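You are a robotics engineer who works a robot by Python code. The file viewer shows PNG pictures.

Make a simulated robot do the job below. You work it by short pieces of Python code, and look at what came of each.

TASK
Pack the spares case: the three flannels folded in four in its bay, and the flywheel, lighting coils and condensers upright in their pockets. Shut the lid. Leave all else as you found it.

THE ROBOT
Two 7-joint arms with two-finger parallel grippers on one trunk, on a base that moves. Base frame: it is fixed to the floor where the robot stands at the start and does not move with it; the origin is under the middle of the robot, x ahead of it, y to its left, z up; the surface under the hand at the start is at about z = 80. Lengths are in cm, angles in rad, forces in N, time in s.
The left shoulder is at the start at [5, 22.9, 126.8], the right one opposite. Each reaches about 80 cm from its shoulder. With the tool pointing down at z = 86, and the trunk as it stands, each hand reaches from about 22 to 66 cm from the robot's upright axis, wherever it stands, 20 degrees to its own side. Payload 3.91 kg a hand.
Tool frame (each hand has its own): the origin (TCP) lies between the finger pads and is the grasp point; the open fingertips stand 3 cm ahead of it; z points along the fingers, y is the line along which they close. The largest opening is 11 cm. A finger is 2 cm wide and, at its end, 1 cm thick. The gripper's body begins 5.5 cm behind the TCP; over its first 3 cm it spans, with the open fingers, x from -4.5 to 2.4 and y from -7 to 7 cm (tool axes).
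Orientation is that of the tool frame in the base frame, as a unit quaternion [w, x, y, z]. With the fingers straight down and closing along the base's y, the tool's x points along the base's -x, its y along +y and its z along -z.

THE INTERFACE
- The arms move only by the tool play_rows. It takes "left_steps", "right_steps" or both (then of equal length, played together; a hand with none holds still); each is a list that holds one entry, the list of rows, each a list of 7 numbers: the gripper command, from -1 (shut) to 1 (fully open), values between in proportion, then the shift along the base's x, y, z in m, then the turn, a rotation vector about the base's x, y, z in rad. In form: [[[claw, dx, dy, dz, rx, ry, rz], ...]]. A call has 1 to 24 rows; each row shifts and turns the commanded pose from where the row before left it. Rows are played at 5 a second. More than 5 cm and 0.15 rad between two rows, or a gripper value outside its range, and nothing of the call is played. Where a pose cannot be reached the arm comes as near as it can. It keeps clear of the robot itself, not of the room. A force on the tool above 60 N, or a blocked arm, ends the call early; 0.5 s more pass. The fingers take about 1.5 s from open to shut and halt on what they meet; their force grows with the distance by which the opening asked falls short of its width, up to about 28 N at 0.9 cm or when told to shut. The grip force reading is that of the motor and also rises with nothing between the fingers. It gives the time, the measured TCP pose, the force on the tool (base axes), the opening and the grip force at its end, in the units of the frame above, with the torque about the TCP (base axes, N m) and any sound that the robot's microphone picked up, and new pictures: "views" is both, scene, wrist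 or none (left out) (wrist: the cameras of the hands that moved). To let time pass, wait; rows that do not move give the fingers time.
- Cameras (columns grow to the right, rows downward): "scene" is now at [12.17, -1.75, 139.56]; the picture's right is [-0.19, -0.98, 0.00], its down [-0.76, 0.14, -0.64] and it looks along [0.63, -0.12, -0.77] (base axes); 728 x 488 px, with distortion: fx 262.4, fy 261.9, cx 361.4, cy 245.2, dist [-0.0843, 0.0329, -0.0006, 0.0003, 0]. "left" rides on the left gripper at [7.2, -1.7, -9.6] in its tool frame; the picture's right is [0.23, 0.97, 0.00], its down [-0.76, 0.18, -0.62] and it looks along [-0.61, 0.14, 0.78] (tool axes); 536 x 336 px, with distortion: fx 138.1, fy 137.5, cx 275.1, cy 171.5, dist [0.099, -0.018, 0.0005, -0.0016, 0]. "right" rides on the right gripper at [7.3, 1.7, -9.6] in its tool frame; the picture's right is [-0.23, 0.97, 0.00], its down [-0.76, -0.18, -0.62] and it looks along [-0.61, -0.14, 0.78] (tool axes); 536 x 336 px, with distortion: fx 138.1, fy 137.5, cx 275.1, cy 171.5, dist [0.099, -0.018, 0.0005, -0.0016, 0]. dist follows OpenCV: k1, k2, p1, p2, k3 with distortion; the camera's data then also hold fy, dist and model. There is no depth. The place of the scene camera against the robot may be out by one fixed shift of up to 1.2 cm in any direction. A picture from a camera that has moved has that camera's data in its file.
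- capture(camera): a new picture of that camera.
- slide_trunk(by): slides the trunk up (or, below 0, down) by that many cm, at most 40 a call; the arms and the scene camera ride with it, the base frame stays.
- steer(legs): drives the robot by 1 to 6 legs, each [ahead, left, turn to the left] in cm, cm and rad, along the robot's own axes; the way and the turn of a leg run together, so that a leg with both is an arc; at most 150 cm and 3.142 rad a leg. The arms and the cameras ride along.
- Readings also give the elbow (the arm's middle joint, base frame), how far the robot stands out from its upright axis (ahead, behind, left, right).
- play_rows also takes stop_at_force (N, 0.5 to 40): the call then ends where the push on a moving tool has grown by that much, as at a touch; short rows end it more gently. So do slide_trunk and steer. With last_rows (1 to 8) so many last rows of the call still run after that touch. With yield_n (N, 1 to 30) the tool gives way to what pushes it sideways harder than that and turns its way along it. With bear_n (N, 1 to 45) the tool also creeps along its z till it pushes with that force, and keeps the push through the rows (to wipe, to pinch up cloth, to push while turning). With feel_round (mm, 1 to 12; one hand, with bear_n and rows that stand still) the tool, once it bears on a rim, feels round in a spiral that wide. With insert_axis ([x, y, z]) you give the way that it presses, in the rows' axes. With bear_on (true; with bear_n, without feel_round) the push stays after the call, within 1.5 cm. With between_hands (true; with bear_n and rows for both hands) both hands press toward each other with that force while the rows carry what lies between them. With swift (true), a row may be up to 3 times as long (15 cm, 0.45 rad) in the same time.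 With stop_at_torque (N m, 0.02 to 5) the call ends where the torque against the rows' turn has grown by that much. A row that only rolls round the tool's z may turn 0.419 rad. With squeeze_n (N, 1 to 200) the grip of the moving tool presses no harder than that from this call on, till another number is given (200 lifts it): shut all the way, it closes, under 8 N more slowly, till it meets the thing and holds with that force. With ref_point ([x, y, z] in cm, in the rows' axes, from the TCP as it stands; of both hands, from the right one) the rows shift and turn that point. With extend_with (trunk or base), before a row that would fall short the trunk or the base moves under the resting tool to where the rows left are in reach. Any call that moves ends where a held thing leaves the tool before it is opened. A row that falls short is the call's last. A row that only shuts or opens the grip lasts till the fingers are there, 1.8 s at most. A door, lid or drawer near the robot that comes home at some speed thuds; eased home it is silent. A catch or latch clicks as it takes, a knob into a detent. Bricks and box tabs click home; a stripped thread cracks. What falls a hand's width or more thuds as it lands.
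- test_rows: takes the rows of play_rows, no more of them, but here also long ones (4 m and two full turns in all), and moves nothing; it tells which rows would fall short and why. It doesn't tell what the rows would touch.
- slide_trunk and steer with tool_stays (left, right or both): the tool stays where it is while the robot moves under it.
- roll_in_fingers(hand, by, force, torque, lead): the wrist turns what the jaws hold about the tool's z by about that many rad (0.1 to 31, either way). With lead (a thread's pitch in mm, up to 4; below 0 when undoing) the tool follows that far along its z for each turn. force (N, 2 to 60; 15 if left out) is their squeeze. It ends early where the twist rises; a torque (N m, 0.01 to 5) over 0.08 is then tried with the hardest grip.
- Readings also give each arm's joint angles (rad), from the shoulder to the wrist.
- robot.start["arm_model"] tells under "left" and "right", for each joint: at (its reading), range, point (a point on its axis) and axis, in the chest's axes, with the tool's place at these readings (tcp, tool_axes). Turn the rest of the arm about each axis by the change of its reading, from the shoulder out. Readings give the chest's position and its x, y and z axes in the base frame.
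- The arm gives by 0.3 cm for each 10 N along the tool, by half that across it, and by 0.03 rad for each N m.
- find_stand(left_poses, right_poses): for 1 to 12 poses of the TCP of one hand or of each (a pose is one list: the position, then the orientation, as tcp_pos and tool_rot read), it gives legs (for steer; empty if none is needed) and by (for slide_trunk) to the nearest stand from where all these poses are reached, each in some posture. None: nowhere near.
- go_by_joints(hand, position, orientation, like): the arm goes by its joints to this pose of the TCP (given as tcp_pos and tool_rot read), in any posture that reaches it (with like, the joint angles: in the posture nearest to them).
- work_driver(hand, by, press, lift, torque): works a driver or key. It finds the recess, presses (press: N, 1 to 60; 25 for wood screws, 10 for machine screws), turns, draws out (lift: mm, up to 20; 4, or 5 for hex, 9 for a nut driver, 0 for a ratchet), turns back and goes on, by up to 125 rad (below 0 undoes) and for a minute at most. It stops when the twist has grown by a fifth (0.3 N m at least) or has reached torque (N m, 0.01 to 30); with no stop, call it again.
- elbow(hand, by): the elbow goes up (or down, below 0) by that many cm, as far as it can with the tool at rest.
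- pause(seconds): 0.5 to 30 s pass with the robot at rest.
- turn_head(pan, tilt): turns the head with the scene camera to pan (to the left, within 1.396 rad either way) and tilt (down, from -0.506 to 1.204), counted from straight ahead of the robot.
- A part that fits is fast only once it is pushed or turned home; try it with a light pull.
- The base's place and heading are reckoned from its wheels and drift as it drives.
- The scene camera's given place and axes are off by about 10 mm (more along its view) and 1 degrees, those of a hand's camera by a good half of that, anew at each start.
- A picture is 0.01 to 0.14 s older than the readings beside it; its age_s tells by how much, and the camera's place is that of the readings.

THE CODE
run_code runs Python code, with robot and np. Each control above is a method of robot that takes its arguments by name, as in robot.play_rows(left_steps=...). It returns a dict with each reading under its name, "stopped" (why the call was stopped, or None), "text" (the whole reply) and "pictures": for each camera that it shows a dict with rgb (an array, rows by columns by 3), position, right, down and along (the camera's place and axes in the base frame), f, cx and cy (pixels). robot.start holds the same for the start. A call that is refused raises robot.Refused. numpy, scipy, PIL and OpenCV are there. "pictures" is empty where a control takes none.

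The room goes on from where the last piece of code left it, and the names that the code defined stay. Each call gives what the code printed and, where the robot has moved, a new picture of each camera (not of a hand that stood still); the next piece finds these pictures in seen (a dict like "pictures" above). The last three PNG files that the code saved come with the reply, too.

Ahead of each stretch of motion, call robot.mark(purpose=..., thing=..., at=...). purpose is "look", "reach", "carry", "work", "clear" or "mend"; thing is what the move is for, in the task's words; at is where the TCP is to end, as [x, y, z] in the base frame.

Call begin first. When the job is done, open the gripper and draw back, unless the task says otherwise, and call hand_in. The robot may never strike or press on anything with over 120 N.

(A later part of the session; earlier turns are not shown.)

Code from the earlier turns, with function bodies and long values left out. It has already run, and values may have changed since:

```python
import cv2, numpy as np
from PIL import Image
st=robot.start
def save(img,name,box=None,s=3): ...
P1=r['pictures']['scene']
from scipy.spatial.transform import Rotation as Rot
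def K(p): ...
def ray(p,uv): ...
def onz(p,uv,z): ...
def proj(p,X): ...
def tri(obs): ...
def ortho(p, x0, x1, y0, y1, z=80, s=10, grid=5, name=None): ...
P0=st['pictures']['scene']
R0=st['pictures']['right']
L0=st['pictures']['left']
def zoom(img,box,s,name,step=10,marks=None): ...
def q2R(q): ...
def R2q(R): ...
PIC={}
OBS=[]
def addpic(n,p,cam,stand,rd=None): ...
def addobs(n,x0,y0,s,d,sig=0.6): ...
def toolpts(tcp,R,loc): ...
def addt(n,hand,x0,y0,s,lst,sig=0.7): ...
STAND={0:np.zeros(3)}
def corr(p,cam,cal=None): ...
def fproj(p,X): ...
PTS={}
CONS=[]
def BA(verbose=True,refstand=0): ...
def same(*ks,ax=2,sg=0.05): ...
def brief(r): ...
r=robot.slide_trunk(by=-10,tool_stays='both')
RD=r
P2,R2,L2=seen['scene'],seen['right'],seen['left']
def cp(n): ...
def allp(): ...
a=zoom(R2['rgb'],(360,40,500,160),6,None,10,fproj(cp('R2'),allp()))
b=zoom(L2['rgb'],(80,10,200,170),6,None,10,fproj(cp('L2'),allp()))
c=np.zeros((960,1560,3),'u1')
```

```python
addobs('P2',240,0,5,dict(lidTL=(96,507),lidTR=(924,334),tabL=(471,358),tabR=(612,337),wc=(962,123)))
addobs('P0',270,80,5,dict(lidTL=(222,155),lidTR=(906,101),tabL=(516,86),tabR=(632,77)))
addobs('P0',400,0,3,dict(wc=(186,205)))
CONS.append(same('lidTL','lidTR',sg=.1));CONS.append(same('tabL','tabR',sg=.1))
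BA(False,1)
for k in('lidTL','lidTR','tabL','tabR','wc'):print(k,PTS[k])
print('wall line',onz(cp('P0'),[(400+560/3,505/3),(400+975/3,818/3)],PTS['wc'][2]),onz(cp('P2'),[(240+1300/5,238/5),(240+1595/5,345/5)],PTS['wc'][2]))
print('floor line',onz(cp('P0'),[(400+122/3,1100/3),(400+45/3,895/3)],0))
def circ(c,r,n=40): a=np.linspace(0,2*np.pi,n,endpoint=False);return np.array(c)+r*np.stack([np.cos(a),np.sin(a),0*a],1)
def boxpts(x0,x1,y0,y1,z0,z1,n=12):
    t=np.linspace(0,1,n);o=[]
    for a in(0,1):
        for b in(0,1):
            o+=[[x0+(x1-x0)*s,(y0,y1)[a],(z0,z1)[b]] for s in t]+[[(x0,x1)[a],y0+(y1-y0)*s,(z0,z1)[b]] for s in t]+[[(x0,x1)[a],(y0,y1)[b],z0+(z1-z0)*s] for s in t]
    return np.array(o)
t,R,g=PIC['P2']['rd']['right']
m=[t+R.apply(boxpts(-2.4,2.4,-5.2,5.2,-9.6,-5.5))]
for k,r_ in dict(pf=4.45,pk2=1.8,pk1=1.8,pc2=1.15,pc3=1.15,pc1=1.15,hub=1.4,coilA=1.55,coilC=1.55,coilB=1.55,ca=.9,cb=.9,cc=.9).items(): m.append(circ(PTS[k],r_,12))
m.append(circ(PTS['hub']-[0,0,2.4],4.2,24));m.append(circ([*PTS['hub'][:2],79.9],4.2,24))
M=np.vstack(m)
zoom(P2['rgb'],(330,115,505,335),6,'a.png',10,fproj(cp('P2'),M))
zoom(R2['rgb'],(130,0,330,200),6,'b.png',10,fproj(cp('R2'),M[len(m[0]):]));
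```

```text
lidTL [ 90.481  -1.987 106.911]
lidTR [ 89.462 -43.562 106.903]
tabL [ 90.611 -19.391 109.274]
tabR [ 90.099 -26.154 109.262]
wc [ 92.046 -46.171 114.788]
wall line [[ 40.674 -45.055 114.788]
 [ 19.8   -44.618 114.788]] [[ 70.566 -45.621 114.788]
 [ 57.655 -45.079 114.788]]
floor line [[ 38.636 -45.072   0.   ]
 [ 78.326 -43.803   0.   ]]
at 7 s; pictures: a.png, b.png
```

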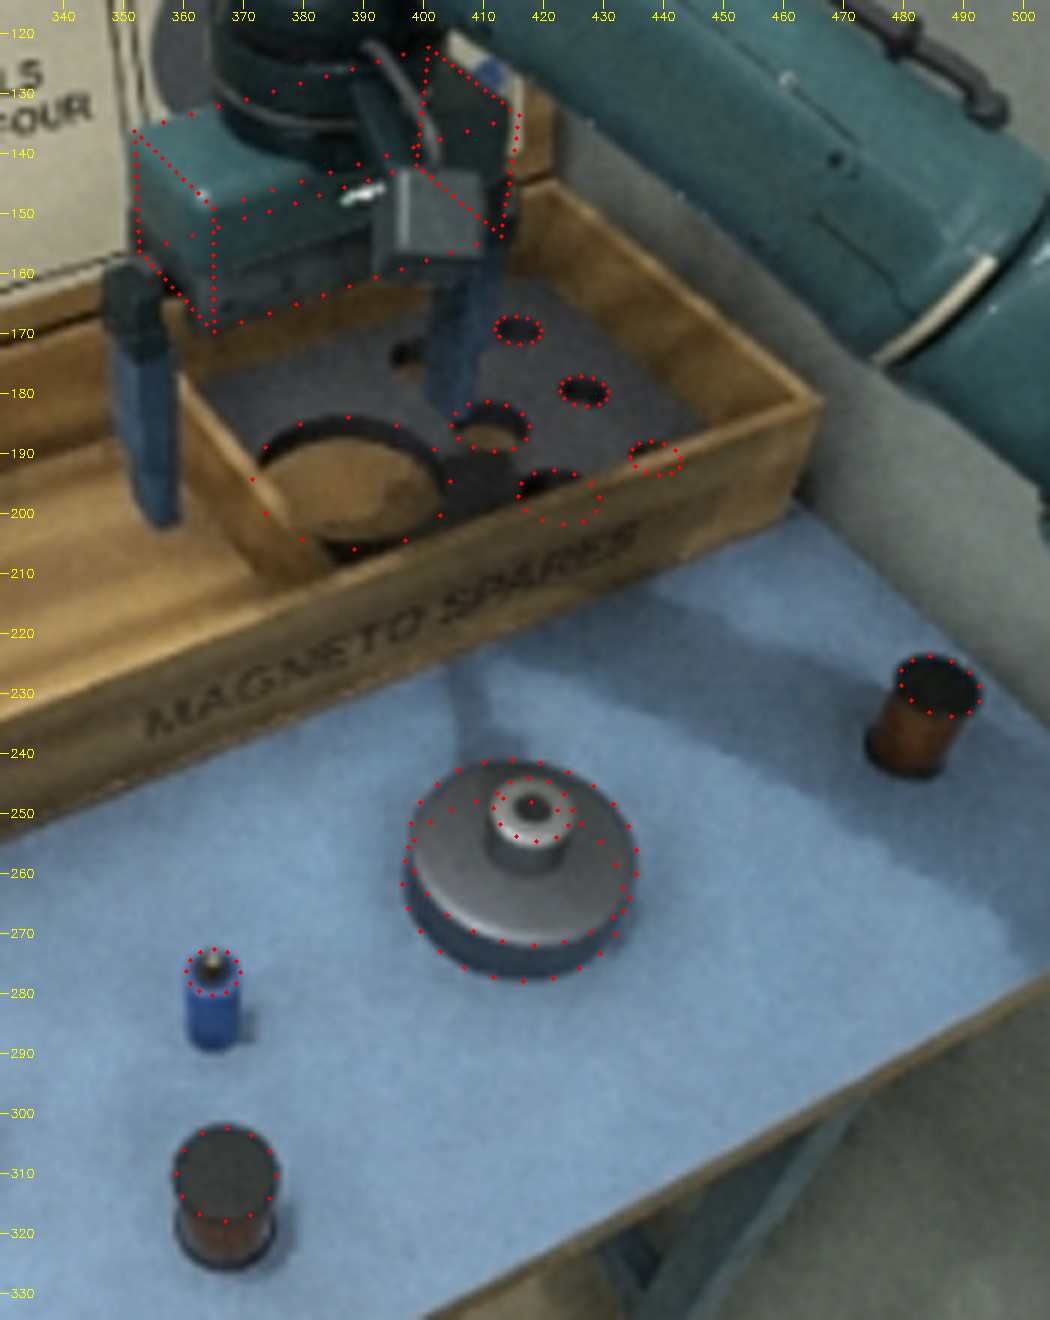

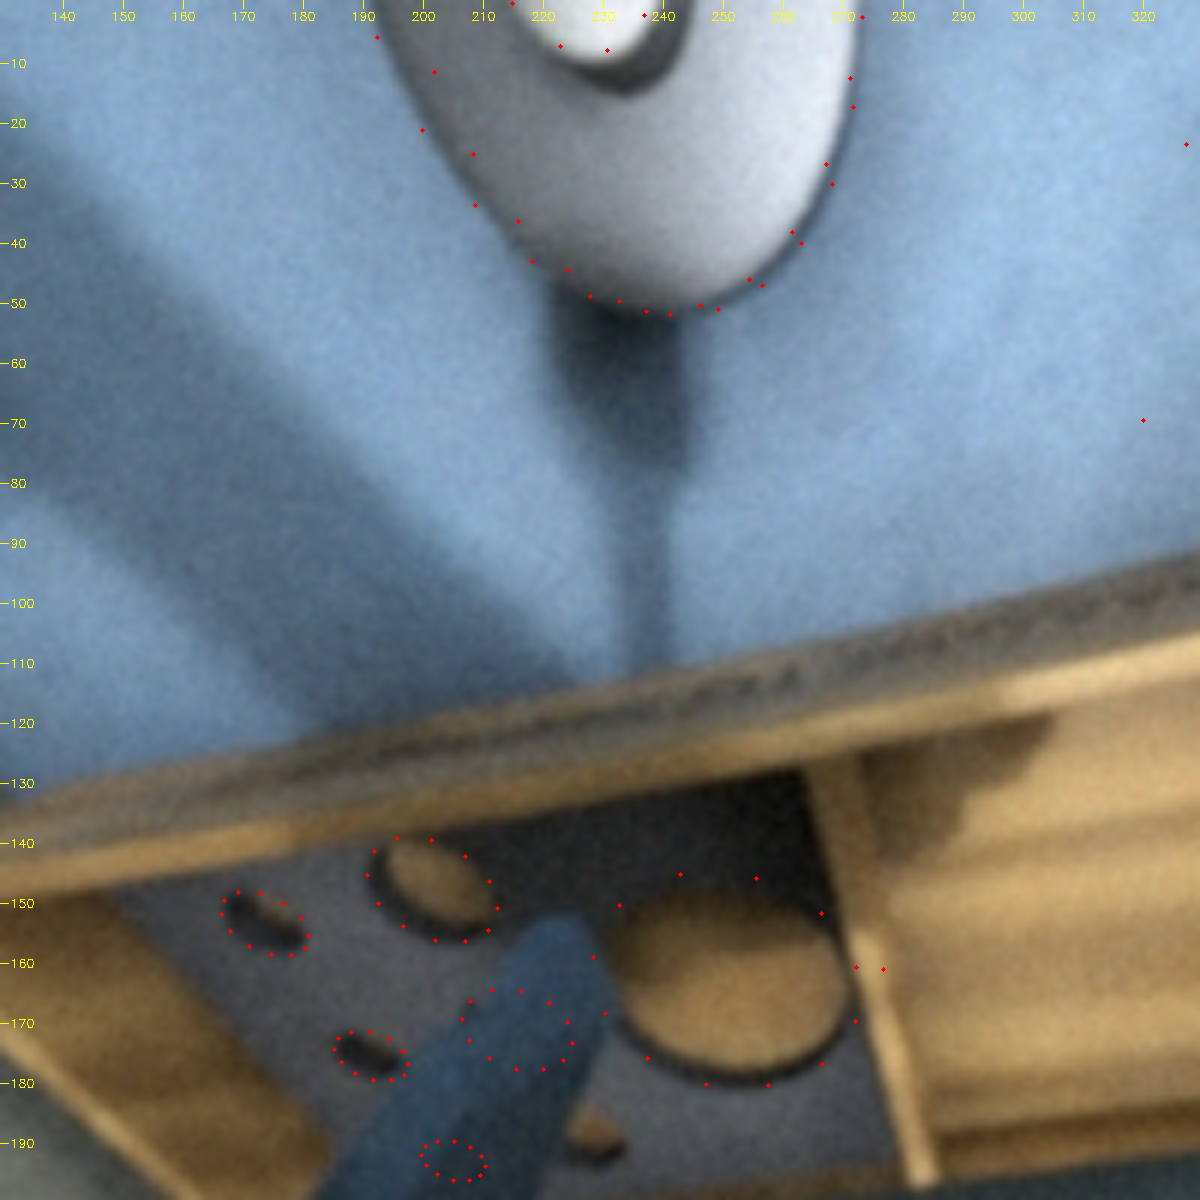

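```python
RDOWN=q2R([0,0,1,0]);D2R=np.pi/180
def ori(yaw=0,tilt=0,roll=0): return Rot.from_euler('z',yaw*D2R)*Rot.from_euler('y',-tilt*D2R)*Rot.from_euler('x',roll*D2R)*RDOWN
GAP={'left':11.,'right':11.}
def cur(h): return np.array(RD[h+'_tcp_pos']),q2R(RD[h+'_tool_rot'])
def W(p,R=None,g=None,off=0.):
    # waypoint; off: distance of the aimed point ahead of the TCP along the fingers
    p=np.array(p,float)
    if off: p=p-R.apply([0,0,off])
    return (p,R,g)
def plan(wps,step=4.0,rstep=0.13,rnd=0.35,ease=True,start=None):
    hands=list(wps);n=len(wps[hands[0]]);seq={}
    for h in hands:
        p,R=(start[h] if start else cur(h));s=[(p,R,GAP[h])]
        for w in wps[h]: s.append((w[0] if w[0] is not None else s[-1][0],w[1] if w[1] is not None else s[-1][1],w[2] if w[2] is not None else s[-1][2]))
        seq[h]=s
    steps=np.broadcast_to(step,(n,))
    L=np.array([max(max(np.linalg.norm(seq[h][i+1][0]-seq[h][i][0])/steps[i],(seq[h][i+1][1]*seq[h][i][1].inv()).magnitude()/rstep,abs(seq[h][i+1][2]-seq[h][i][2])/1.6,1e-3) for h in hands) for i in range(n)])
    T=np.concatenate([[0],np.cumsum(L)]);tot=T[-1]
    def at(h,t):
        t=min(max(t,0),tot);i=min(np.searchsorted(T,t,'right')-1,n-1);f=(t-T[i])/L[i];a,b=seq[h][i],seq[h][i+1]
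        return a[0]+(b[0]-a[0])*f,Rot.from_rotvec((b[1]*a[1].inv()).as_rotvec()*f)*a[1],a[2]+(b[2]-a[2])*f
    N=max(1,int(np.ceil(tot+(1.2 if ease and tot>1.5 else 0))))
    w=np.ones(N)
    if ease and N>=3: w[0]=.5;w[-1]=.35
    ts=np.cumsum(w)/w.sum()*tot
    out={}
    for h in hands:
        rows=[];pp,RR,_=seq[h][0]
        for k,t in enumerate(ts):
            p,R,g=at(h,t)
            if rnd and k<N-1:
                d=min(rnd*3,t,tot-t);p=np.mean([at(h,t+e)[0] for e in np.linspace(-d,d,7)],0)
            rows.append([float(np.clip(g/5.5-1,-1,1)),*map(float,(p-pp)/100),*map(float,(R*RR.inv()).as_rotvec())]);pp,RR=p,R
        out[h]=rows
    return out,{h:seq[h][-1] for h in hands}
def play(rows,views='none',**kw):
    global RD
    N=len(next(iter(rows.values())));k=int(np.ceil(N/24));c=int(np.ceil(N/k))
    for i in range(0,N,c):
        r=robot.play_rows(**{h+'_steps':[rows[h][i:i+c]] for h in rows},views=views if i+c>=N else 'none',**kw);RD=r
        for h in rows: GAP[h]=(rows[h][i:i+c][-1][0]+1)*5.5
        if r['stopped']: break
    return r
def test(rows):
    N=len(next(iter(rows.values())));m=int(np.ceil(N/24));o={}
    for h in rows:
        o[h]=[]
        for i in range(0,N,m):
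            ch=rows[h][i:i+m];R=Rot.identity()
            for x in ch:R=Rot.from_rotvec(x[4:])*R
            o[h].append([ch[-1][0],*map(float,np.sum([x[1:4] for x in ch],0)),*map(float,R.as_rotvec())])
    return robot.test_rows(**{h+'_steps':[o[h]] for h in o})['text']
def show(r,hands=('left','right')):
    print('t',r['time'],'stopped',r['stopped'])
    for h in hands: print(' ',h,r[h+'_tcp_pos'],r[h+'_tool_rot'],'F',r[h+'_ft_force'],'gap',r[h+'_finger_gap'],'g',r[h+'_gripper_force'],'elb',r[h+'_elbow'],'q',np.round(r[h+'_joint angles'],2))
    ex=[l for l in r['text'].split('\n') if not l.startswith(('left_','right_','time','chest axes','head pan','trunk travel','robot x'))]
    print('  ',' | '.join(ex))
def go(left=None,right=None,step=4.0,rstep=0.13,rnd=.35,ease=True,check=True,hold=0,quiet=False,**kw):
    wps={h:w for h,w in(('left',left),('right',right)) if w}
    rows,end=plan(wps,step,rstep,rnd,ease)
    for h in rows: rows[h]+=[[rows[h][-1][0],0,0,0,0,0,0]]*hold
    if check:
        t=test(rows)
        if 'short' in t: raise RuntimeError(t)
    r=play(rows,**kw)
    if not quiet: show(r,list(wps))
    return r
def grip(h,g,n=1,**kw):
    hs=[h] if isinstance(h,str) else h
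    r=play({x:[[g/5.5-1,0,0,0,0,0,0]]*n for x in hs},**kw);show(r,hs);return r
def mark(purpose,thing,p): robot.mark(purpose=purpose,thing=thing,at=[round(float(v),1) for v in p])
R15=ori(0,15);OFF=2.3
hub=PTS['hub'].copy()
w=W(hub+[0,0,5],R15,6.5,OFF)
rows,_=plan({'right':[w]});print(len(rows['right']),test(rows))
mark('reach','flywheel',w[0])
r=go(right=[w],step=3.5)
```

```text
5 every row is in reach
t 8.7 stopped stopped in row 5 (right hand): the arm was blocked (forearm on something outside); the commanded pose is now the measured one
  right [60.23, -19.41, 93.56] [0.079, -0.003, 0.997, 0.001] F [-0.7, -0.4, -0.1] gap 6.82 g 0.1 elb [36.1, -39.98, 105.8] q [ 0.67  1.1  -0.67  2.14  1.17 -1.7   0.81]
   right joints allow a turn about the tool's z of: [2.269, -3.84] | the right forearm leant on something, up to 25 N | stands out: [54.0, 30.0, 46.0, 57.0] | chest position: [20.49, 10.06, 116.79] | stops so far: 1 | stopped in row 5 (right hand): the arm was blocked (forearm on something outside); the commanded pose is now the measured one
at 9 s; pictures: scene, right
```

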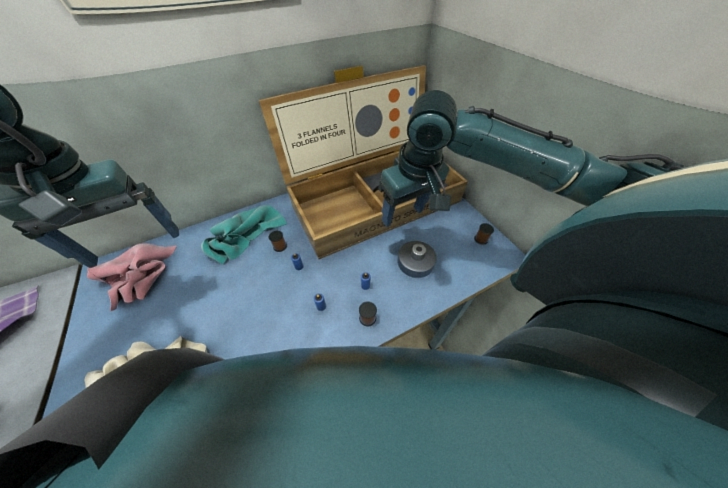

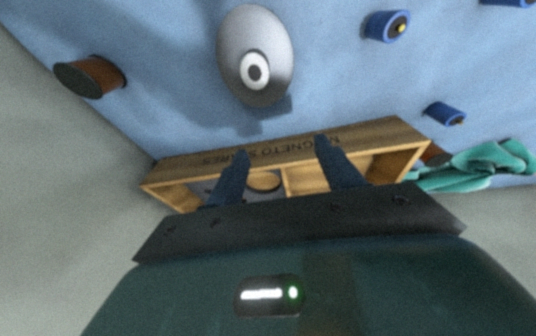

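```python
AM=st['arm_model']
def fk(h,q,chest,full=False):
    m=AM[h];R=np.eye(3);t=np.zeros(3);pts=[];axs=[]
    for i in range(7):
        p=np.array(m['point'][i]);a=np.array(m['axis'][i]);a=a/np.linalg.norm(a)
        pts.append(R@p+t+chest);axs.append(R@a)
        Ri=Rot.from_rotvec(a*(q[i]-m['at'][i])).as_matrix();ti=p-Ri@p
        t=R@ti+t;R=R@Ri
    tcp=R@np.array(m['tcp'])+t+chest;Rt=Rot.from_matrix(R@np.array(m['tool_axes']).T)
    return (tcp,Rt,np.array(pts),np.array(axs)) if full else (tcp,Rt)
def jac(h,q,chest):
    tcp,Rt,P,A=fk(h,q,chest,True)
    return np.vstack([np.cross(A,tcp-P).T/100,A.T]),tcp,Rt,P
def track(h,q,chest,poses,k=0.,qref=None,w=None):
    q=np.array(q,float);rg=np.array(AM[h]['range']);out=[];w=np.ones(7) if w is None else np.array(w)
    for p,R in poses:
        for it in range(6):
            J,tcp,Rt,P=jac(h,q,chest);e=np.r_[(p-tcp)/100,(R*Rt.inv()).as_rotvec()]
            Jp=np.diag(1/w)@J.T@np.linalg.inv(J@np.diag(1/w)@J.T+1e-6*np.eye(6));dq=Jp@e
            if it==0 and k: dq+=(np.eye(7)-Jp@J)@(k*((rg.mean(1) if qref is None else qref)-q))
            q=q+dq
        out.append((q.copy(),fk(h,q,chest,True)[2][3]))
    return out
ch=np.array(RD['chest position']);q1=np.array([0.846,0.74,-0.606,1.73,1.082,-2.016,0.613]);q2=np.array(RD['right_joint angles'])
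print(fk('right',q2,ch)[0],R2q(fk('right',q2,ch)[1]),fk('right',q2,ch,True)[2][3])
def lin(a,b,n=10): return [(a[0]+(b[0]-a[0])*f,Rot.from_rotvec((b[1]*a[1].inv()).as_rotvec()*f)*a[1]) for f in np.linspace(0,1,n+1)[1:]]
for k in(0,.02,.05,.1):
    o=track('right',q1,ch,lin(fk('right',q1,ch),fk('right',q2,ch)),k);print(k,o[-1])
print('actual',q2)
qa=np.array(st['left_joint angles']);qb=np.array(RD['left_joint angles'])
a=fk('left',qa,ch);b=fk('left',qb,ch)
for k in(0,.02,.05): print(k,track('left',qa,ch,lin(a,b),k)[-1])
print('actual',qb)
# self-motion at the present pose
def swivel(h,q,chest,n=60,d=0.06):
    res=[]
    for sg in(-1,1):
        qq=np.array(q,float);T=fk(h,qq,chest);prev=None;l=[]
        for i in range(n):
            J=jac(h,qq,chest)[0];nv=np.linalg.svd(J)[2][-1]
            if prev is None: nv=nv*np.sign(nv[2])*sg
            elif nv@prev<0: nv=-nv
            prev=nv;qq=track(h,qq+d*nv,chest,[T])[0][0]
            rg=np.array(AM[h]['range'])
            if (qq<rg[:,0]-.02).any() or (qq>rg[:,1]+.02).any(): break
            l.append((qq.copy(),fk(h,qq,chest,True)[2][3]))
        res=l[::-1] if sg<0 else res+l
    return res
for q,e in swivel('right',q2,ch)[::3]: print(np.round(q,2),np.round(e,1))
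```

```text
[ 60.226 -19.358  93.501] [np.float64(0.07907952747951957), np.float64(-0.004277558339979147), np.float64(0.9968576319681839), np.float64(0.0017298598350228534)] [ 36.151 -39.875 105.803]
0 (array([ 0.518,  0.978, -0.462,  2.143,  1.082, -1.828,  0.742]), array([ 35.984, -38.064, 101.995]))
0.02 (array([ 0.522,  0.983, -0.468,  2.143,  1.085, -1.823,  0.745]), array([ 35.987, -38.139, 102.126]))
0.05 (array([ 0.528,  0.99 , -0.478,  2.143,  1.09 , -1.816,  0.748]), array([ 35.992, -38.248, 102.32 ]))
0.1 (array([ 0.538,  1.   , -0.493,  2.143,  1.098, -1.805,  0.754]), array([ 36.001, -38.419, 102.629]))
actual [ 0.668  1.098 -0.674  2.143  1.169 -1.696  0.806]
0 (array([ 1.482,  0.63 , -1.343,  1.632, -1.637,  1.75 , -2.146]), array([ 51.628,  49.639, 114.915]))
0.02 (array([ 1.507,  0.634, -1.377,  1.632, -1.617,  1.729, -2.145]), array([ 51.598,  49.74 , 115.503]))
0.05 (array([ 1.532,  0.638, -1.412,  1.632, -1.598,  1.708, -2.144]), array([ 51.566,  49.825, 116.097]))
actual [ 1.473  0.628 -1.33   1.632 -1.644  1.758 -2.147]
[ 2.26  1.05 -2.56  2.14  1.52 -1.    0.97] [ 39.2 -39.2 125.9]
[ 2.17  1.11 -2.44  2.14  1.48 -1.07  0.96] [ 38.7 -40.  124. ]
[ 2.07  1.15 -2.32  2.14  1.45 -1.13  0.96] [ 38.4 -40.6 122.3]
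[ 1.97  1.19 -2.19  2.14  1.43 -1.19  0.95] [ 38.1 -41.  120.8]
[ 1.86  1.21 -2.06  2.14  1.41 -1.23  0.94] [ 37.8 -41.2 119.4]
[ 1.74  1.23 -1.93  2.14  1.39 -1.28  0.93] [ 37.6 -41.4 118.2]
[ 1.63  1.24 -1.8   2.14  1.37 -1.32  0.92] [ 37.4 -41.5 117. ]
[ 1.51  1.25 -1.67  2.14  1.35 -1.35  0.92] [ 37.2 -41.6 115.9]
[ 1.4   1.25 -1.53  2.14  1.33 -1.39  0.91] [ 37.1 -41.6 114.8]
[ 1.28  1.24 -1.4   2.14  1.31 -1.43  0.9 ] [ 36.9 -41.6 113.7]
[ 1.17  1.23 -1.27  2.14  1.29 -1.47  0.89] [ 36.8 -41.5 112.6]
[ 1.05  1.22 -1.14  2.14  1.27 -1.51  0.87] [ 36.6 -41.3 111.4]
[ 0.94  1.2  -1.01  2.14  1.25 -1.55  0.86] [ 36.5 -41.1 110.1]
[ 0.83  1.17 -0.88  2.14  1.22 -1.6   0.84] [ 36.4 -40.8 108.6]
[ 0.73  1.13 -0.76  2.14  1.19 -1.66  0.82] [ 36.2 -40.3 107. ]
[ 0.61  1.06 -0.59  2.14  1.14 -1.74  0.79] [ 36.1 -39.3 104.5]
[ 0.53  0.99 -0.48  2.14  1.09 -1.81  0.75] [ 36.  -38.3 102.4]
[ 0.47  0.91 -0.38  2.14  1.03 -1.89  0.7 ] [ 36.  -36.9 100.2]
[ 0.42  0.83 -0.29  2.14  0.97 -1.97  0.65] [ 36.  -35.2  98. ]
at 9 s; pictures: none, as the robot has not moved
```

```python
def wrist(p,R): return p-R.apply([0,0,19.0])
def elbmin(sh,w):
    d=np.linalg.norm(w-sh);u=(w-sh)/d
    if d>61: return d,np.nan
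    a=(31.05**2-30.05**2+d*d)/(2*d);r=np.sqrt(31.05**2-a*a)
    return d,sh[1]+u[1]*a-r*np.sqrt(1-u[1]**2)
poses={'hub':(PTS['hub']+[0,0,-.8],-20),'hubup':(PTS['hub']+[0,0,8],-20),'coilC':(PTS['coilC']+[0,0,-.8],-45),'coilCup':(PTS['coilC']+[0,0,8],-45),'coilA':(PTS['coilA']+[0,0,-.8],-45),'coilB':(PTS['coilB']+[0,0,-.8],0),'ca':(PTS['ca']+[0,0,-.8],0),
 'pc1':(PTS['pc1']+[0,0,1.4],-10),'pc1up':(PTS['pc1']+[0,0,9],-10),'pc3':(PTS['pc3']+[0,0,1.4],-10),'pk3':(PTS['pk3']+[0,0,1.4],-10),'mid':(np.array([62,-33,92]),-25)}
for base in[(22,16),(22.5,17),(23,18),(23,19)]:
    sh=np.array([base[0]+5,base[1]-22.9,116.8]);print(base,{k:tuple(np.round(elbmin(sh,wrist(W(p,ori(y,15),off=OFF)[0],ori(y,15))),1).tolist()) for k,(p,y) in poses.items()})
print('legs',onz(cp('P1'),[(341,364),(324,364)],0),onz(cp('P0'),[(427,350)],0))
print('floor seen at start',onz(cp('L0'),[(200,1),(275,1),(330,1),(400,1)],0),onz(cp('R0'),[(260,1),(330,1),(400,1)],0))
zoom(L0['rgb'],(140,0,536,130),3,'a.png',20);
```

```text
(22, 16) {'hub': (28.7, -37.8), 'hubup': (26.2, -37.9), 'coilC': (37.9, -37.7), 'coilCup': (35.8, -37.0), 'coilA': (23.0, -30.6), 'coilB': (45.9, -20.1), 'ca': (28.2, -27.4), 'pc1': (50.4, -36.4), 'pc1up': (49.1, -36.9), 'pc3': (59.1, -29.3), 'pk3': (56.6, -30.3), 'mid': (38.5, -37.9)}
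(22.5, 17) {'hub': (28.7, -36.9), 'hubup': (26.2, -36.9), 'coilC': (38.4, -36.6), 'coilCup': (36.3, -35.9), 'coilA': (22.4, -30.6), 'coilB': (45.2, -20.0), 'ca': (27.4, -27.3), 'pc1': (50.6, -35.5), 'pc1up': (49.3, -36.0), 'pc3': (59.2, -28.5), 'pk3': (56.6, -29.7), 'mid': (38.8, -36.9)}
(23, 18) {'hub': (28.8, -35.9), 'hubup': (26.3, -35.9), 'coilC': (38.8, -35.5), 'coilCup': (36.8, -34.7), 'coilA': (21.8, -30.5), 'coilB': (44.5, -20.0), 'ca': (26.7, -27.3), 'pc1': (50.9, -34.6), 'pc1up': (49.6, -35.1), 'pc3': (59.4, -27.7), 'pk3': (56.7, -29.0), 'mid': (39.0, -35.9)}
(23, 19) {'hub': (29.3, -34.9), 'hubup': (26.8, -34.8), 'coilC': (39.6, -34.5), 'coilCup': (37.6, -33.7), 'coilA': (21.6, -30.3), 'coilB': (44.3, -19.7), 'ca': (26.5, -27.1), 'pc1': (51.6, -33.6), 'pc1up': (50.3, -34.1), 'pc3': (60.0, -26.1), 'pk3': (57.2, -27.9), 'mid': (39.7, -34.9)}
legs [[49.661 48.277  0.   ]
 [44.441 55.757  0.   ]] [ 48.03  -40.979   0.   ]
floor seen at start [[ 33.524 -26.906   0.   ]
 [ 24.496   8.877   0.   ]
 [ 18.573  35.217   0.   ]
 [ 11.755  68.187   0.   ]] [[ 20.425 -30.255   0.   ]
 [ 27.962   1.522   0.   ]
 [ 36.007  32.596   0.   ]]
at 9 s; pictures: a.png
```

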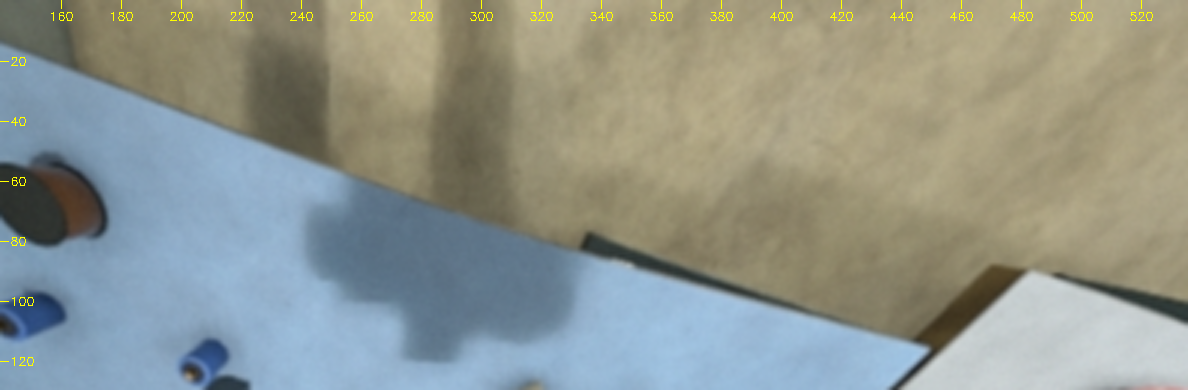

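```python
mark('mend','flywheel',[62.4,-11.4,93.5])
r=robot.steer(legs=[[2.2,8,0]]);RD=r;show(r)
P3=r['pictures']['scene'];addpic('P3',P3,'scene',2,r)
GAP['right']=6.8
R_=ori(-15,15);w=W(hub+[0,0,4.5],R_,6.0,OFF)
mark('reach','flywheel',w[0])
r=go(right=[w],step=3.5,views='both')
R4,P4=r['pictures']['right'],r['pictures']['scene'];addpic('R4',R4,'right',2,r);addpic('P4',P4,'scene',2,r)
zoom(P3['rgb'],(270,130,540,350),5,'a.png',10,fproj(cp('P3'),allp()))
zoom(R4['rgb'],(140,20,500,240),4,'b.png',20,fproj(cp('R4'),allp()));
```

```text
t 10.3 stopped None
  left [71.79, 33.88, 101.24] [0.002, -0.004, 1.0, 0.0] F [0.1, 0.1, 0.1] gap 11.0 g 0.0 elb [53.79, 57.41, 114.7] q [ 1.48  0.63 -1.33  1.63 -1.64  1.76 -2.14]
  right [62.43, -11.54, 93.55] [0.078, -0.004, 0.997, 0.002] F [-0.3, -0.7, 0.0] gap 6.82 g 0.0 elb [38.39, -32.09, 105.81] q [ 0.67  1.1  -0.67  2.14  1.17 -1.7   0.8 ]
   the right forearm leant on something, up to 6 N | stands out: [54.0, 30.0, 46.0, 57.0] | chest position: [22.67, 17.88, 116.81] | stops so far: 1
t 11.8 stopped None
  right [54.65, -20.46, 91.45] [0.131, 0.129, 0.983, -0.016] F [-0.5, -0.9, -0.3] gap 6.02 g 0.1 elb [27.71, -35.7, 121.72] q [ 0.31  1.76 -0.7   2.35  1.18 -1.03  1.09]
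   right joints allow a turn about the tool's z of: [1.92, -4.887] | stands out: [54.0, 30.0, 46.0, 60.0] | chest position: [22.67, 17.88, 116.8] | stops so far: 1
at 12 s; pictures: scene, right, left, a.png, b.png
```

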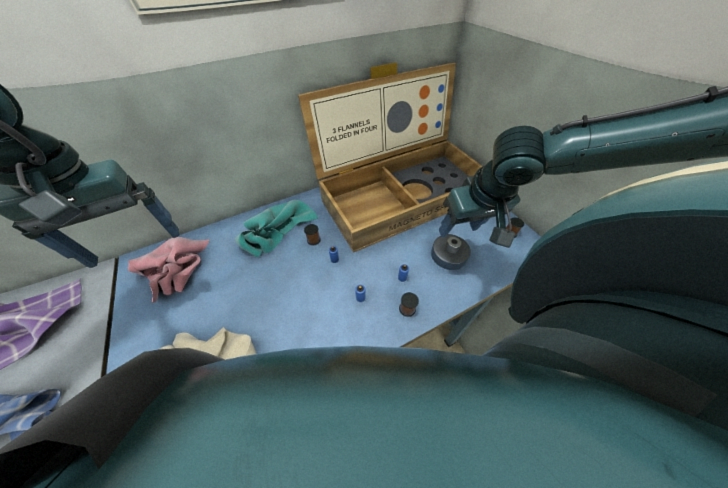

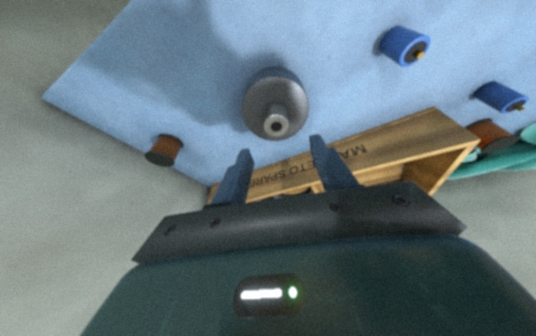

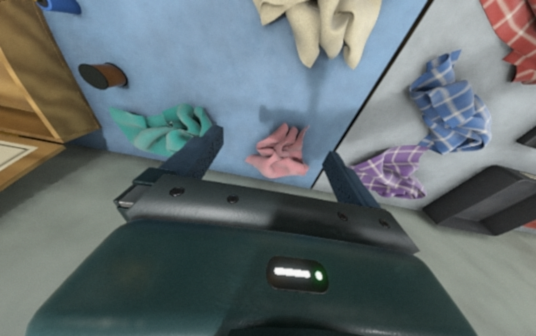

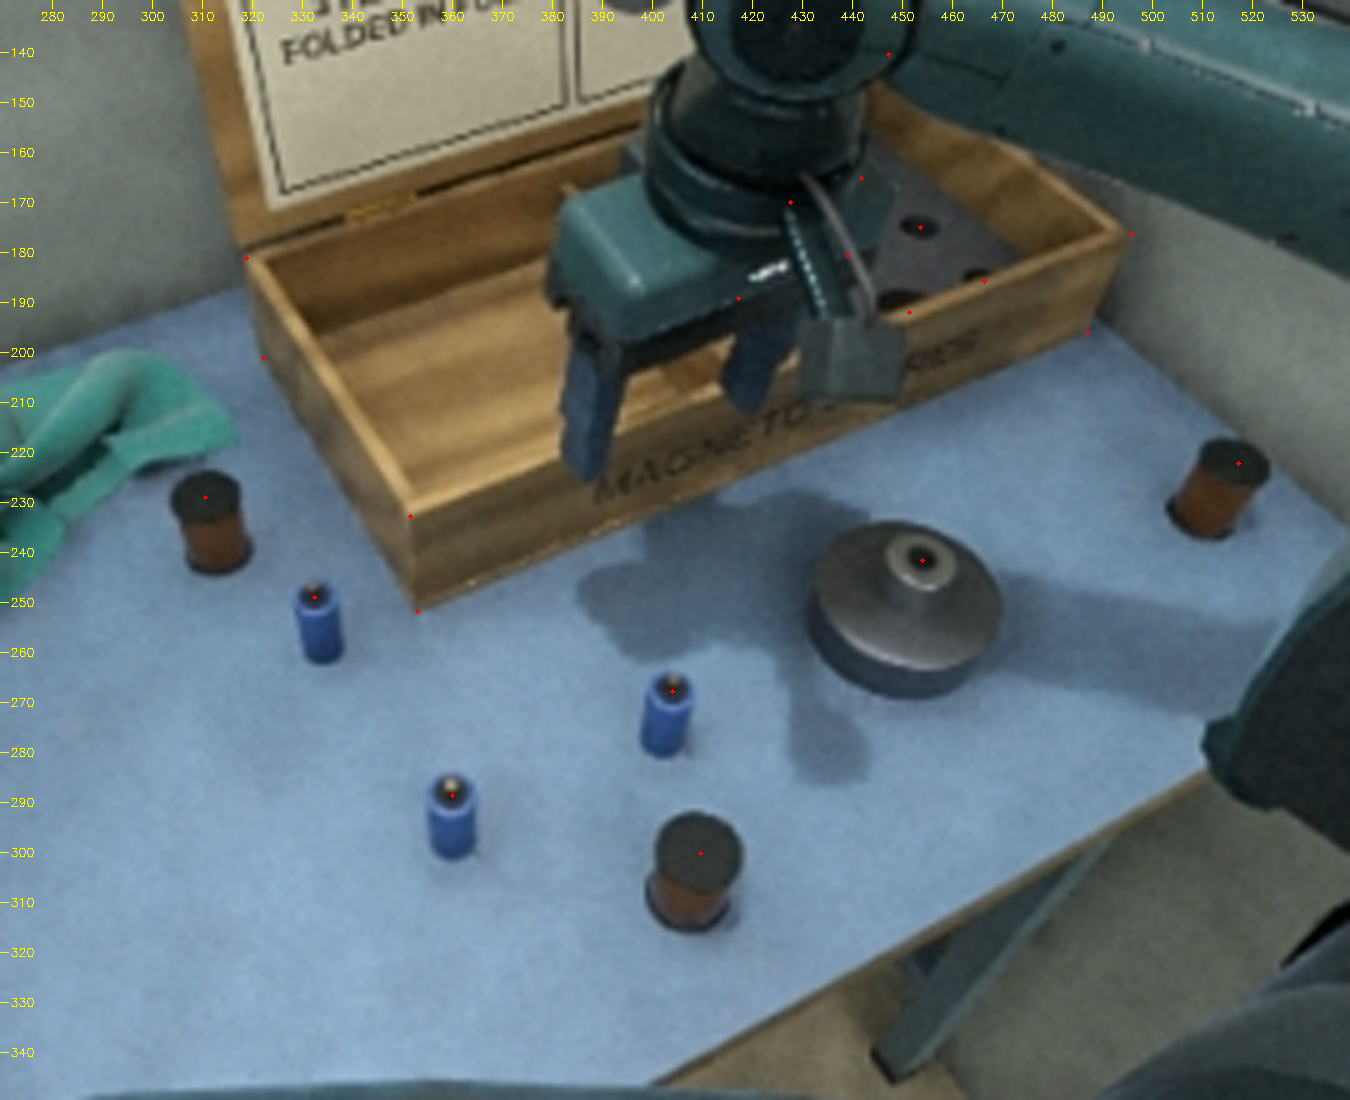

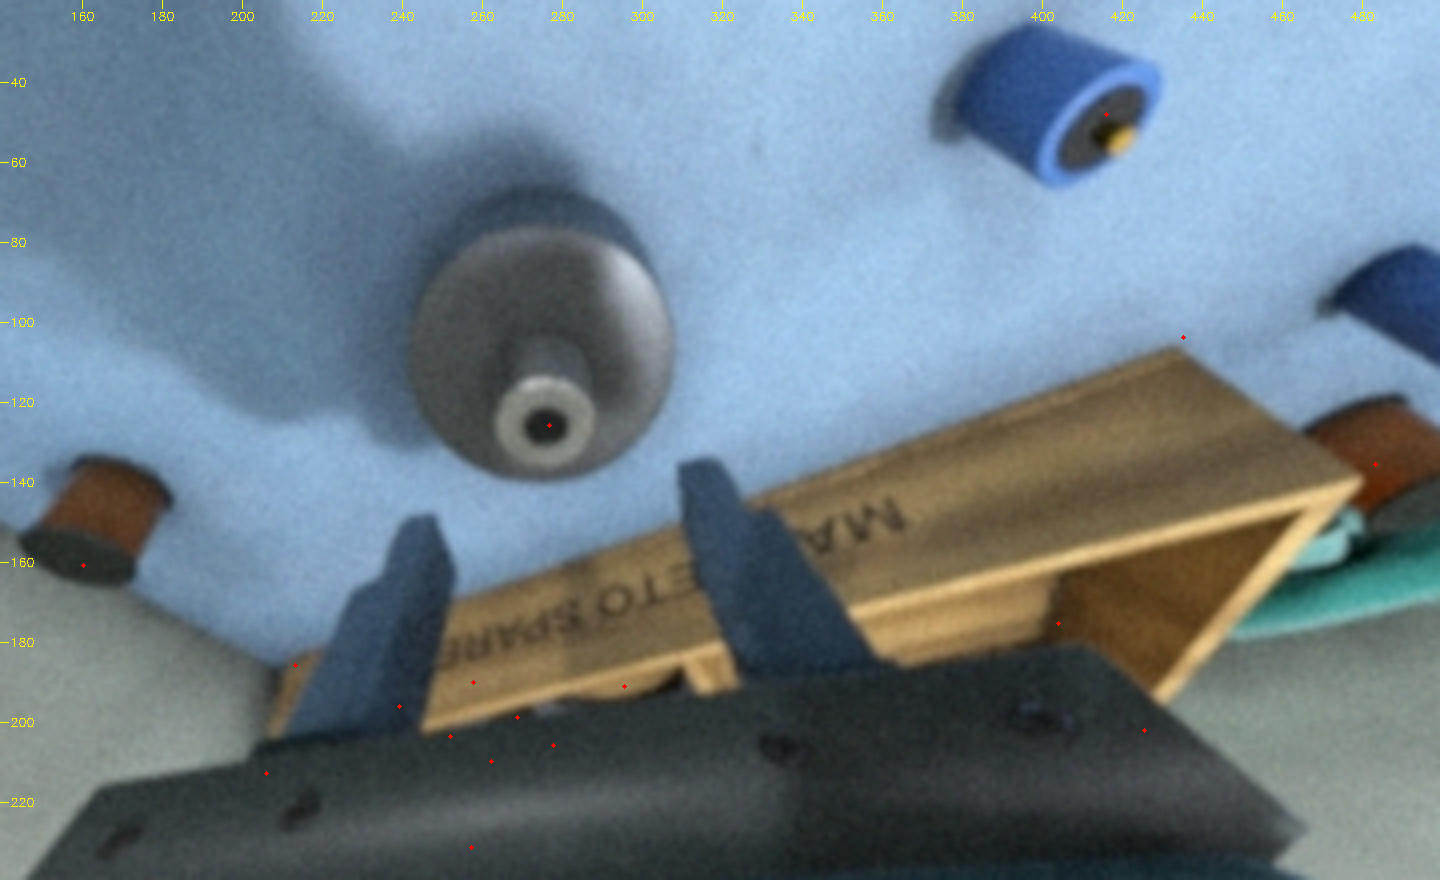

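```python
addobs('R4',140,20,4,dict(hub=(546,425),cb=(1102,128),FLb=(1178,346),FLt=(1362,482),coilC=(78,557)),0.7)
addobs('P3',270,130,5,dict(hub=(921,559),cb=(671,689),ca=(451,793),cc=(316,598),coilA=(698,851),coilB=(206,495),coilC=(1233,461),pc2=(918,227),FLt=(412,516),FLb=(418,612),FRt=(1126,231),RLt=(246,257)))
addt('R4','right',140,20,4,[((1,3.0,3),(679,465)),((1,-3.0,3),(436,515)),((-1,-3.0,3),(455,577))],0.8)
addt('P3','right',270,130,5,[((1,3.9,3),(586,482)),((1,-3.9,3),(748,413))],0.9)
STAND[2]=np.zeros(3)
BA(True,2)
```

```text
cost 48.801708952317654
{'scene': array([-0.008, -0.018,  0.007,  0.497,  0.118, -0.141]), 'left': array([-0.005, -0.012, -0.004,  0.06 ,  0.459, -0.237]), 'right': array([ 0.002, -0.011, -0.009, -0.273,  0.231,  0.37 ]), 'shift': array([-0.334,  0.046,  0.032])}
{0: array([ 0.064,  0.241, -0.003]), 1: array([-0.067,  0.032, -0.001]), 2: array([0., 0., 0.])}
left [ 49.  16. 101.] [ 0.051 -0.088  0.159 -0.    -0.001  0.   ]
left [ 70.  26. 101.] [-0.033 -0.098  0.064 -0.002 -0.    -0.002]
right [ 47. -28.  96.] [-0.105  0.026 -0.144 -0.001  0.002 -0.005]
right [ 55. -20.  91.] [ 0.001  0.023  0.006 -0.006  0.001  0.008]
right [ 62. -12.  94.] [ 0.075  0.177 -0.029  0.    -0.    -0.   ]
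right [ 68. -18.  96.] [ 0.045 -0.035 -0.028 -0.002  0.001 -0.001]
FLb [66.8  -1.67 79.79]
FLt [66.76 -1.65 86.79]
FRb [ 65.97 -43.74  79.9 ]
FRt [ 65.98 -43.68  86.77]
RLb [86.6  -2.12 79.8 ]
RLt [86.58 -2.13 86.77]
RRt [ 85.85 -43.88  86.78]
ca [55.54  2.41 83.68]
cb [55.42 -7.83 83.69]
cc [67.04  3.1  83.68]
coilA [48.73 -4.64 83.78]
coilB [74.8   5.2  83.79]
coilC [ 52.9  -38.87  83.77]
hub [ 55.26 -20.75  84.68]
lidTL [ 90.59  -2.12 106.91]
lidTR [ 89.5  -43.76 106.9 ]
o1 [ 87.01 -34.25  92.53]
pc1 [ 70.34 -39.03  82.23]
pc2 [ 75.8  -39.13  82.23]
pc3 [ 81.27 -39.22  82.23]
pf [ 75.74 -26.05  82.23]
pk1 [ 70.32 -33.53  82.23]
pk2 [ 75.84 -33.71  82.23]
pk3 [ 81.37 -33.88  82.23]
tFR [ 42.47 -44.69  79.74]
tabL [ 90.68 -19.55 109.28]
tabR [ 90.15 -26.33 109.27]
wc [ 92.09 -46.39 114.8 ]
  res P0 RRt [-1.1 -0.3]
  res P0 tFR [ 0.1 -1.3]
  res P2 FLt [-0.2 -1. ]
  res L0 left[-1.  -5.5  3. ] [0.2 1. ]
  res R0 right[-1.   5.5  3. ] [-0.1  1.9]
  res R0 right[-1.  -5.5  3. ] [ 1.  -0.1]
  res R4 right[1. 3. 3.] [-0.8 -1.2]
  res R4 right[ 1. -3.  3.] [-0.3 -1.2]
  res R4 right[-1. -3.  3.] [ 1.3 -0.8]
at 12 s; pictures: none, as the robot has not moved
```

```python
hub=PTS['hub'].copy();R_=ori(-15,15)
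w=W(hub+[0,0,-.9],R_,5.0,OFF);mark('reach','flywheel',w[0])
go(right=[w],step=2.2)
r=grip('right',0)
assert 2.2<r['right_finger_gap']<3.4
pf=PTS['pf'];zc=hub[2]-.9+8.6
w2=W([pf[0],pf[1],zc],R_,None,OFF);mark('carry','flywheel',w2[0]-[0,0,7.8])
r=go(right=[W([hub[0]+.5,hub[1],zc+.6],R_,None,OFF),w2],step=3.2,views='both')
R5,P5=r['pictures']['right'],r['pictures']['scene'];addpic('R5',R5,'right',2,r);addpic('P5',P5,'scene',2,r)
def Gpt(h='right',off=OFF): t,R=cur(h);return t+R.apply([0,0,off])
G=Gpt();M=np.vstack([circ(pf,4.4,24),circ(G+[0,0,.9],1.45,12),circ(G+[0,0,-1.5],4.2,24),circ(G+[0,0,-4.0],4.2,24),[PTS[k] for k in('pc1','pc2','pc3','pk1','pk2','pk3')]])
zoom(R5['rgb'],(170,50,370,220),7,'a.png',10,fproj(cp('R5'),M));zoom(P5['rgb'],(370,110,500,230),9,'b.png',10,fproj(cp('P5'),M));
```

```text
t 13.0 stopped None
  right [54.73, -20.6, 86.04] [0.13, 0.13, 0.983, -0.016] F [-1.0, -1.2, 0.3] gap 5.12 g 0.1 elb [28.9, -36.0, 117.89] q [ 0.24  1.64 -0.77  2.27  1.   -1.    1.13]
   right joints allow a turn about the tool's z of: [1.745, -5.585] | stands out: [54.0, 30.0, 46.0, 60.0] | chest position: [22.67, 17.88, 116.81] | stops so far: 1
t 14.0 stopped None
  right [54.73, -20.58, 86.03] [0.13, 0.13, 0.983, -0.016] F [-0.9, -1.0, 0.2] gap 0.0 g 22.3 elb [28.9, -36.0, 117.89] q [ 0.24  1.64 -0.77  2.27  1.   -1.    1.13]
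   right joints allow a turn about the tool's z of: [1.745, -5.585] | stands out: [54.0, 30.0, 46.0, 60.0] | chest position: [22.68, 17.88, 116.81] | stops so far: 1
Traceback (most recent call last):
  File "code17", line 6, in <module>
    assert 2.2<r['right_finger_gap']<3.4
           ^^^^^^^^^^^^^^^^^^^^^^^^^^^^^
AssertionError
at 14 s; pictures: scene, right
```

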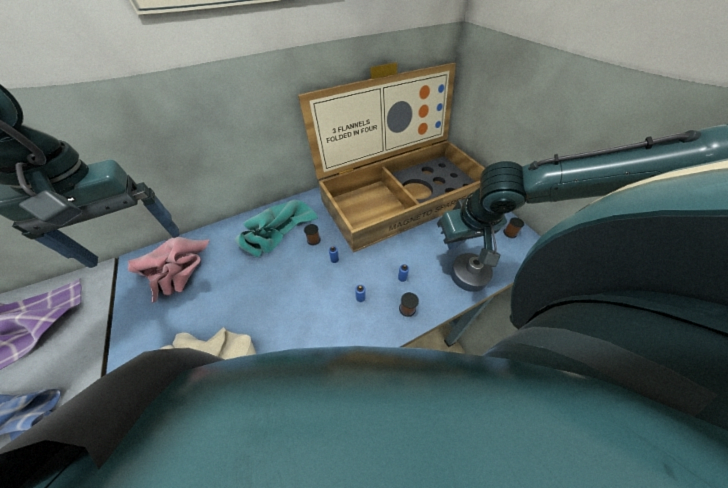

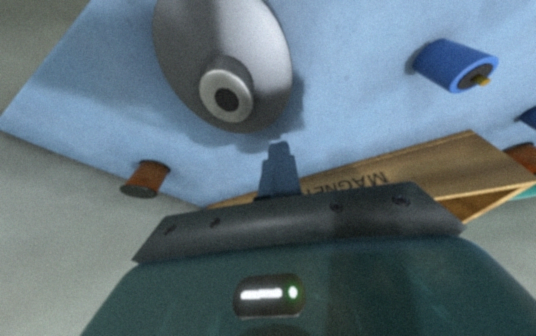

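```python
R6,P6=seen['right'],seen['scene'];addpic('R6',R6,'right',2,RD);addpic('P6',P6,'scene',2,RD)
t,R=cur('right')
tip=t+R.apply([[1,0,3],[-1,0,3],[1,1,3],[1,-1,3],[1,0,0],[1,0,-5.5]])
old=PTS['hub'];h2=onz(cp('R6'),(226,98),old[2]);print(old,h2)
M=np.vstack([tip,circ(old,1.45,16),circ(h2,1.45,16),circ(h2-[0,0,2.4],4.2,24),[PTS[k] for k in('cb','coilC','FLb')]])
zoom(R6['rgb'],(140,0,340,210),6,'a.png',10,fproj(cp('R6'),M));zoom(P6['rgb'],(420,190,540,310),9,'b.png',10,fproj(cp('P6'),M));
print(fproj(cp('R6'),[PTS[k] for k in('cb','coilC','FLb')]))
print(RD['text'])
```

```text
[ 55.259 -20.752  84.682] [ 48.715 -21.047  84.682]
[[473.552  73.679]
 [138.95  193.03 ]
 [470.359 127.573]]
time: 14.0
left_tcp_pos: [71.8, 33.88, 101.25]
left_tool_rot: [0.002, -0.004, 1.0, 0.001]
left_ft_force: [0.3, 0.0, 0.1]
left_mean force: [0.28, 0.0, 0.18]
left_ft_torque: [0.0, 0.05, -0.01]
left_finger_gap: 11.0
left_gripper_force: 0.0
left_joint angles: [1.475, 0.628, -1.328, 1.634, -1.642, 1.758, -2.145]
left_elbow: [53.79, 57.41, 114.7]
right_tcp_pos: [54.73, -20.58, 86.03]
right_tool_rot: [0.13, 0.13, 0.983, -0.016]
right_ft_force: [-0.9, -1.0, 0.2]
right_mean force: [-0.91, -1.03, 0.12]
right_ft_torque: [0.12, -0.11, 0.03]
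right_finger_gap: 0.0
right_gripper_force: 22.3
right_joint angles: [0.236, 1.641, -0.77, 2.274, 0.997, -0.997, 1.133]
right_elbow: [28.9, -36.0, 117.89]
right joints allow a turn about the tool's z of: [1.745, -5.585]
trunk travel left (down, up): [-38.8, 11.5]
robot x, y, heading: [22.53, 17.5, -0.003]
stands out: [54.0, 30.0, 46.0, 60.0]
chest position: [22.68, 17.88, 116.81]
chest axes: [[1.0, 0.0001, 0.0], [-0.0001, 1.0, 0.0], [0.0, 0.0, 1.0]]
head pan, tilt: [-0.499, 0.901]
stops so far: 1
at 14 s; pictures: a.png, b.png
```

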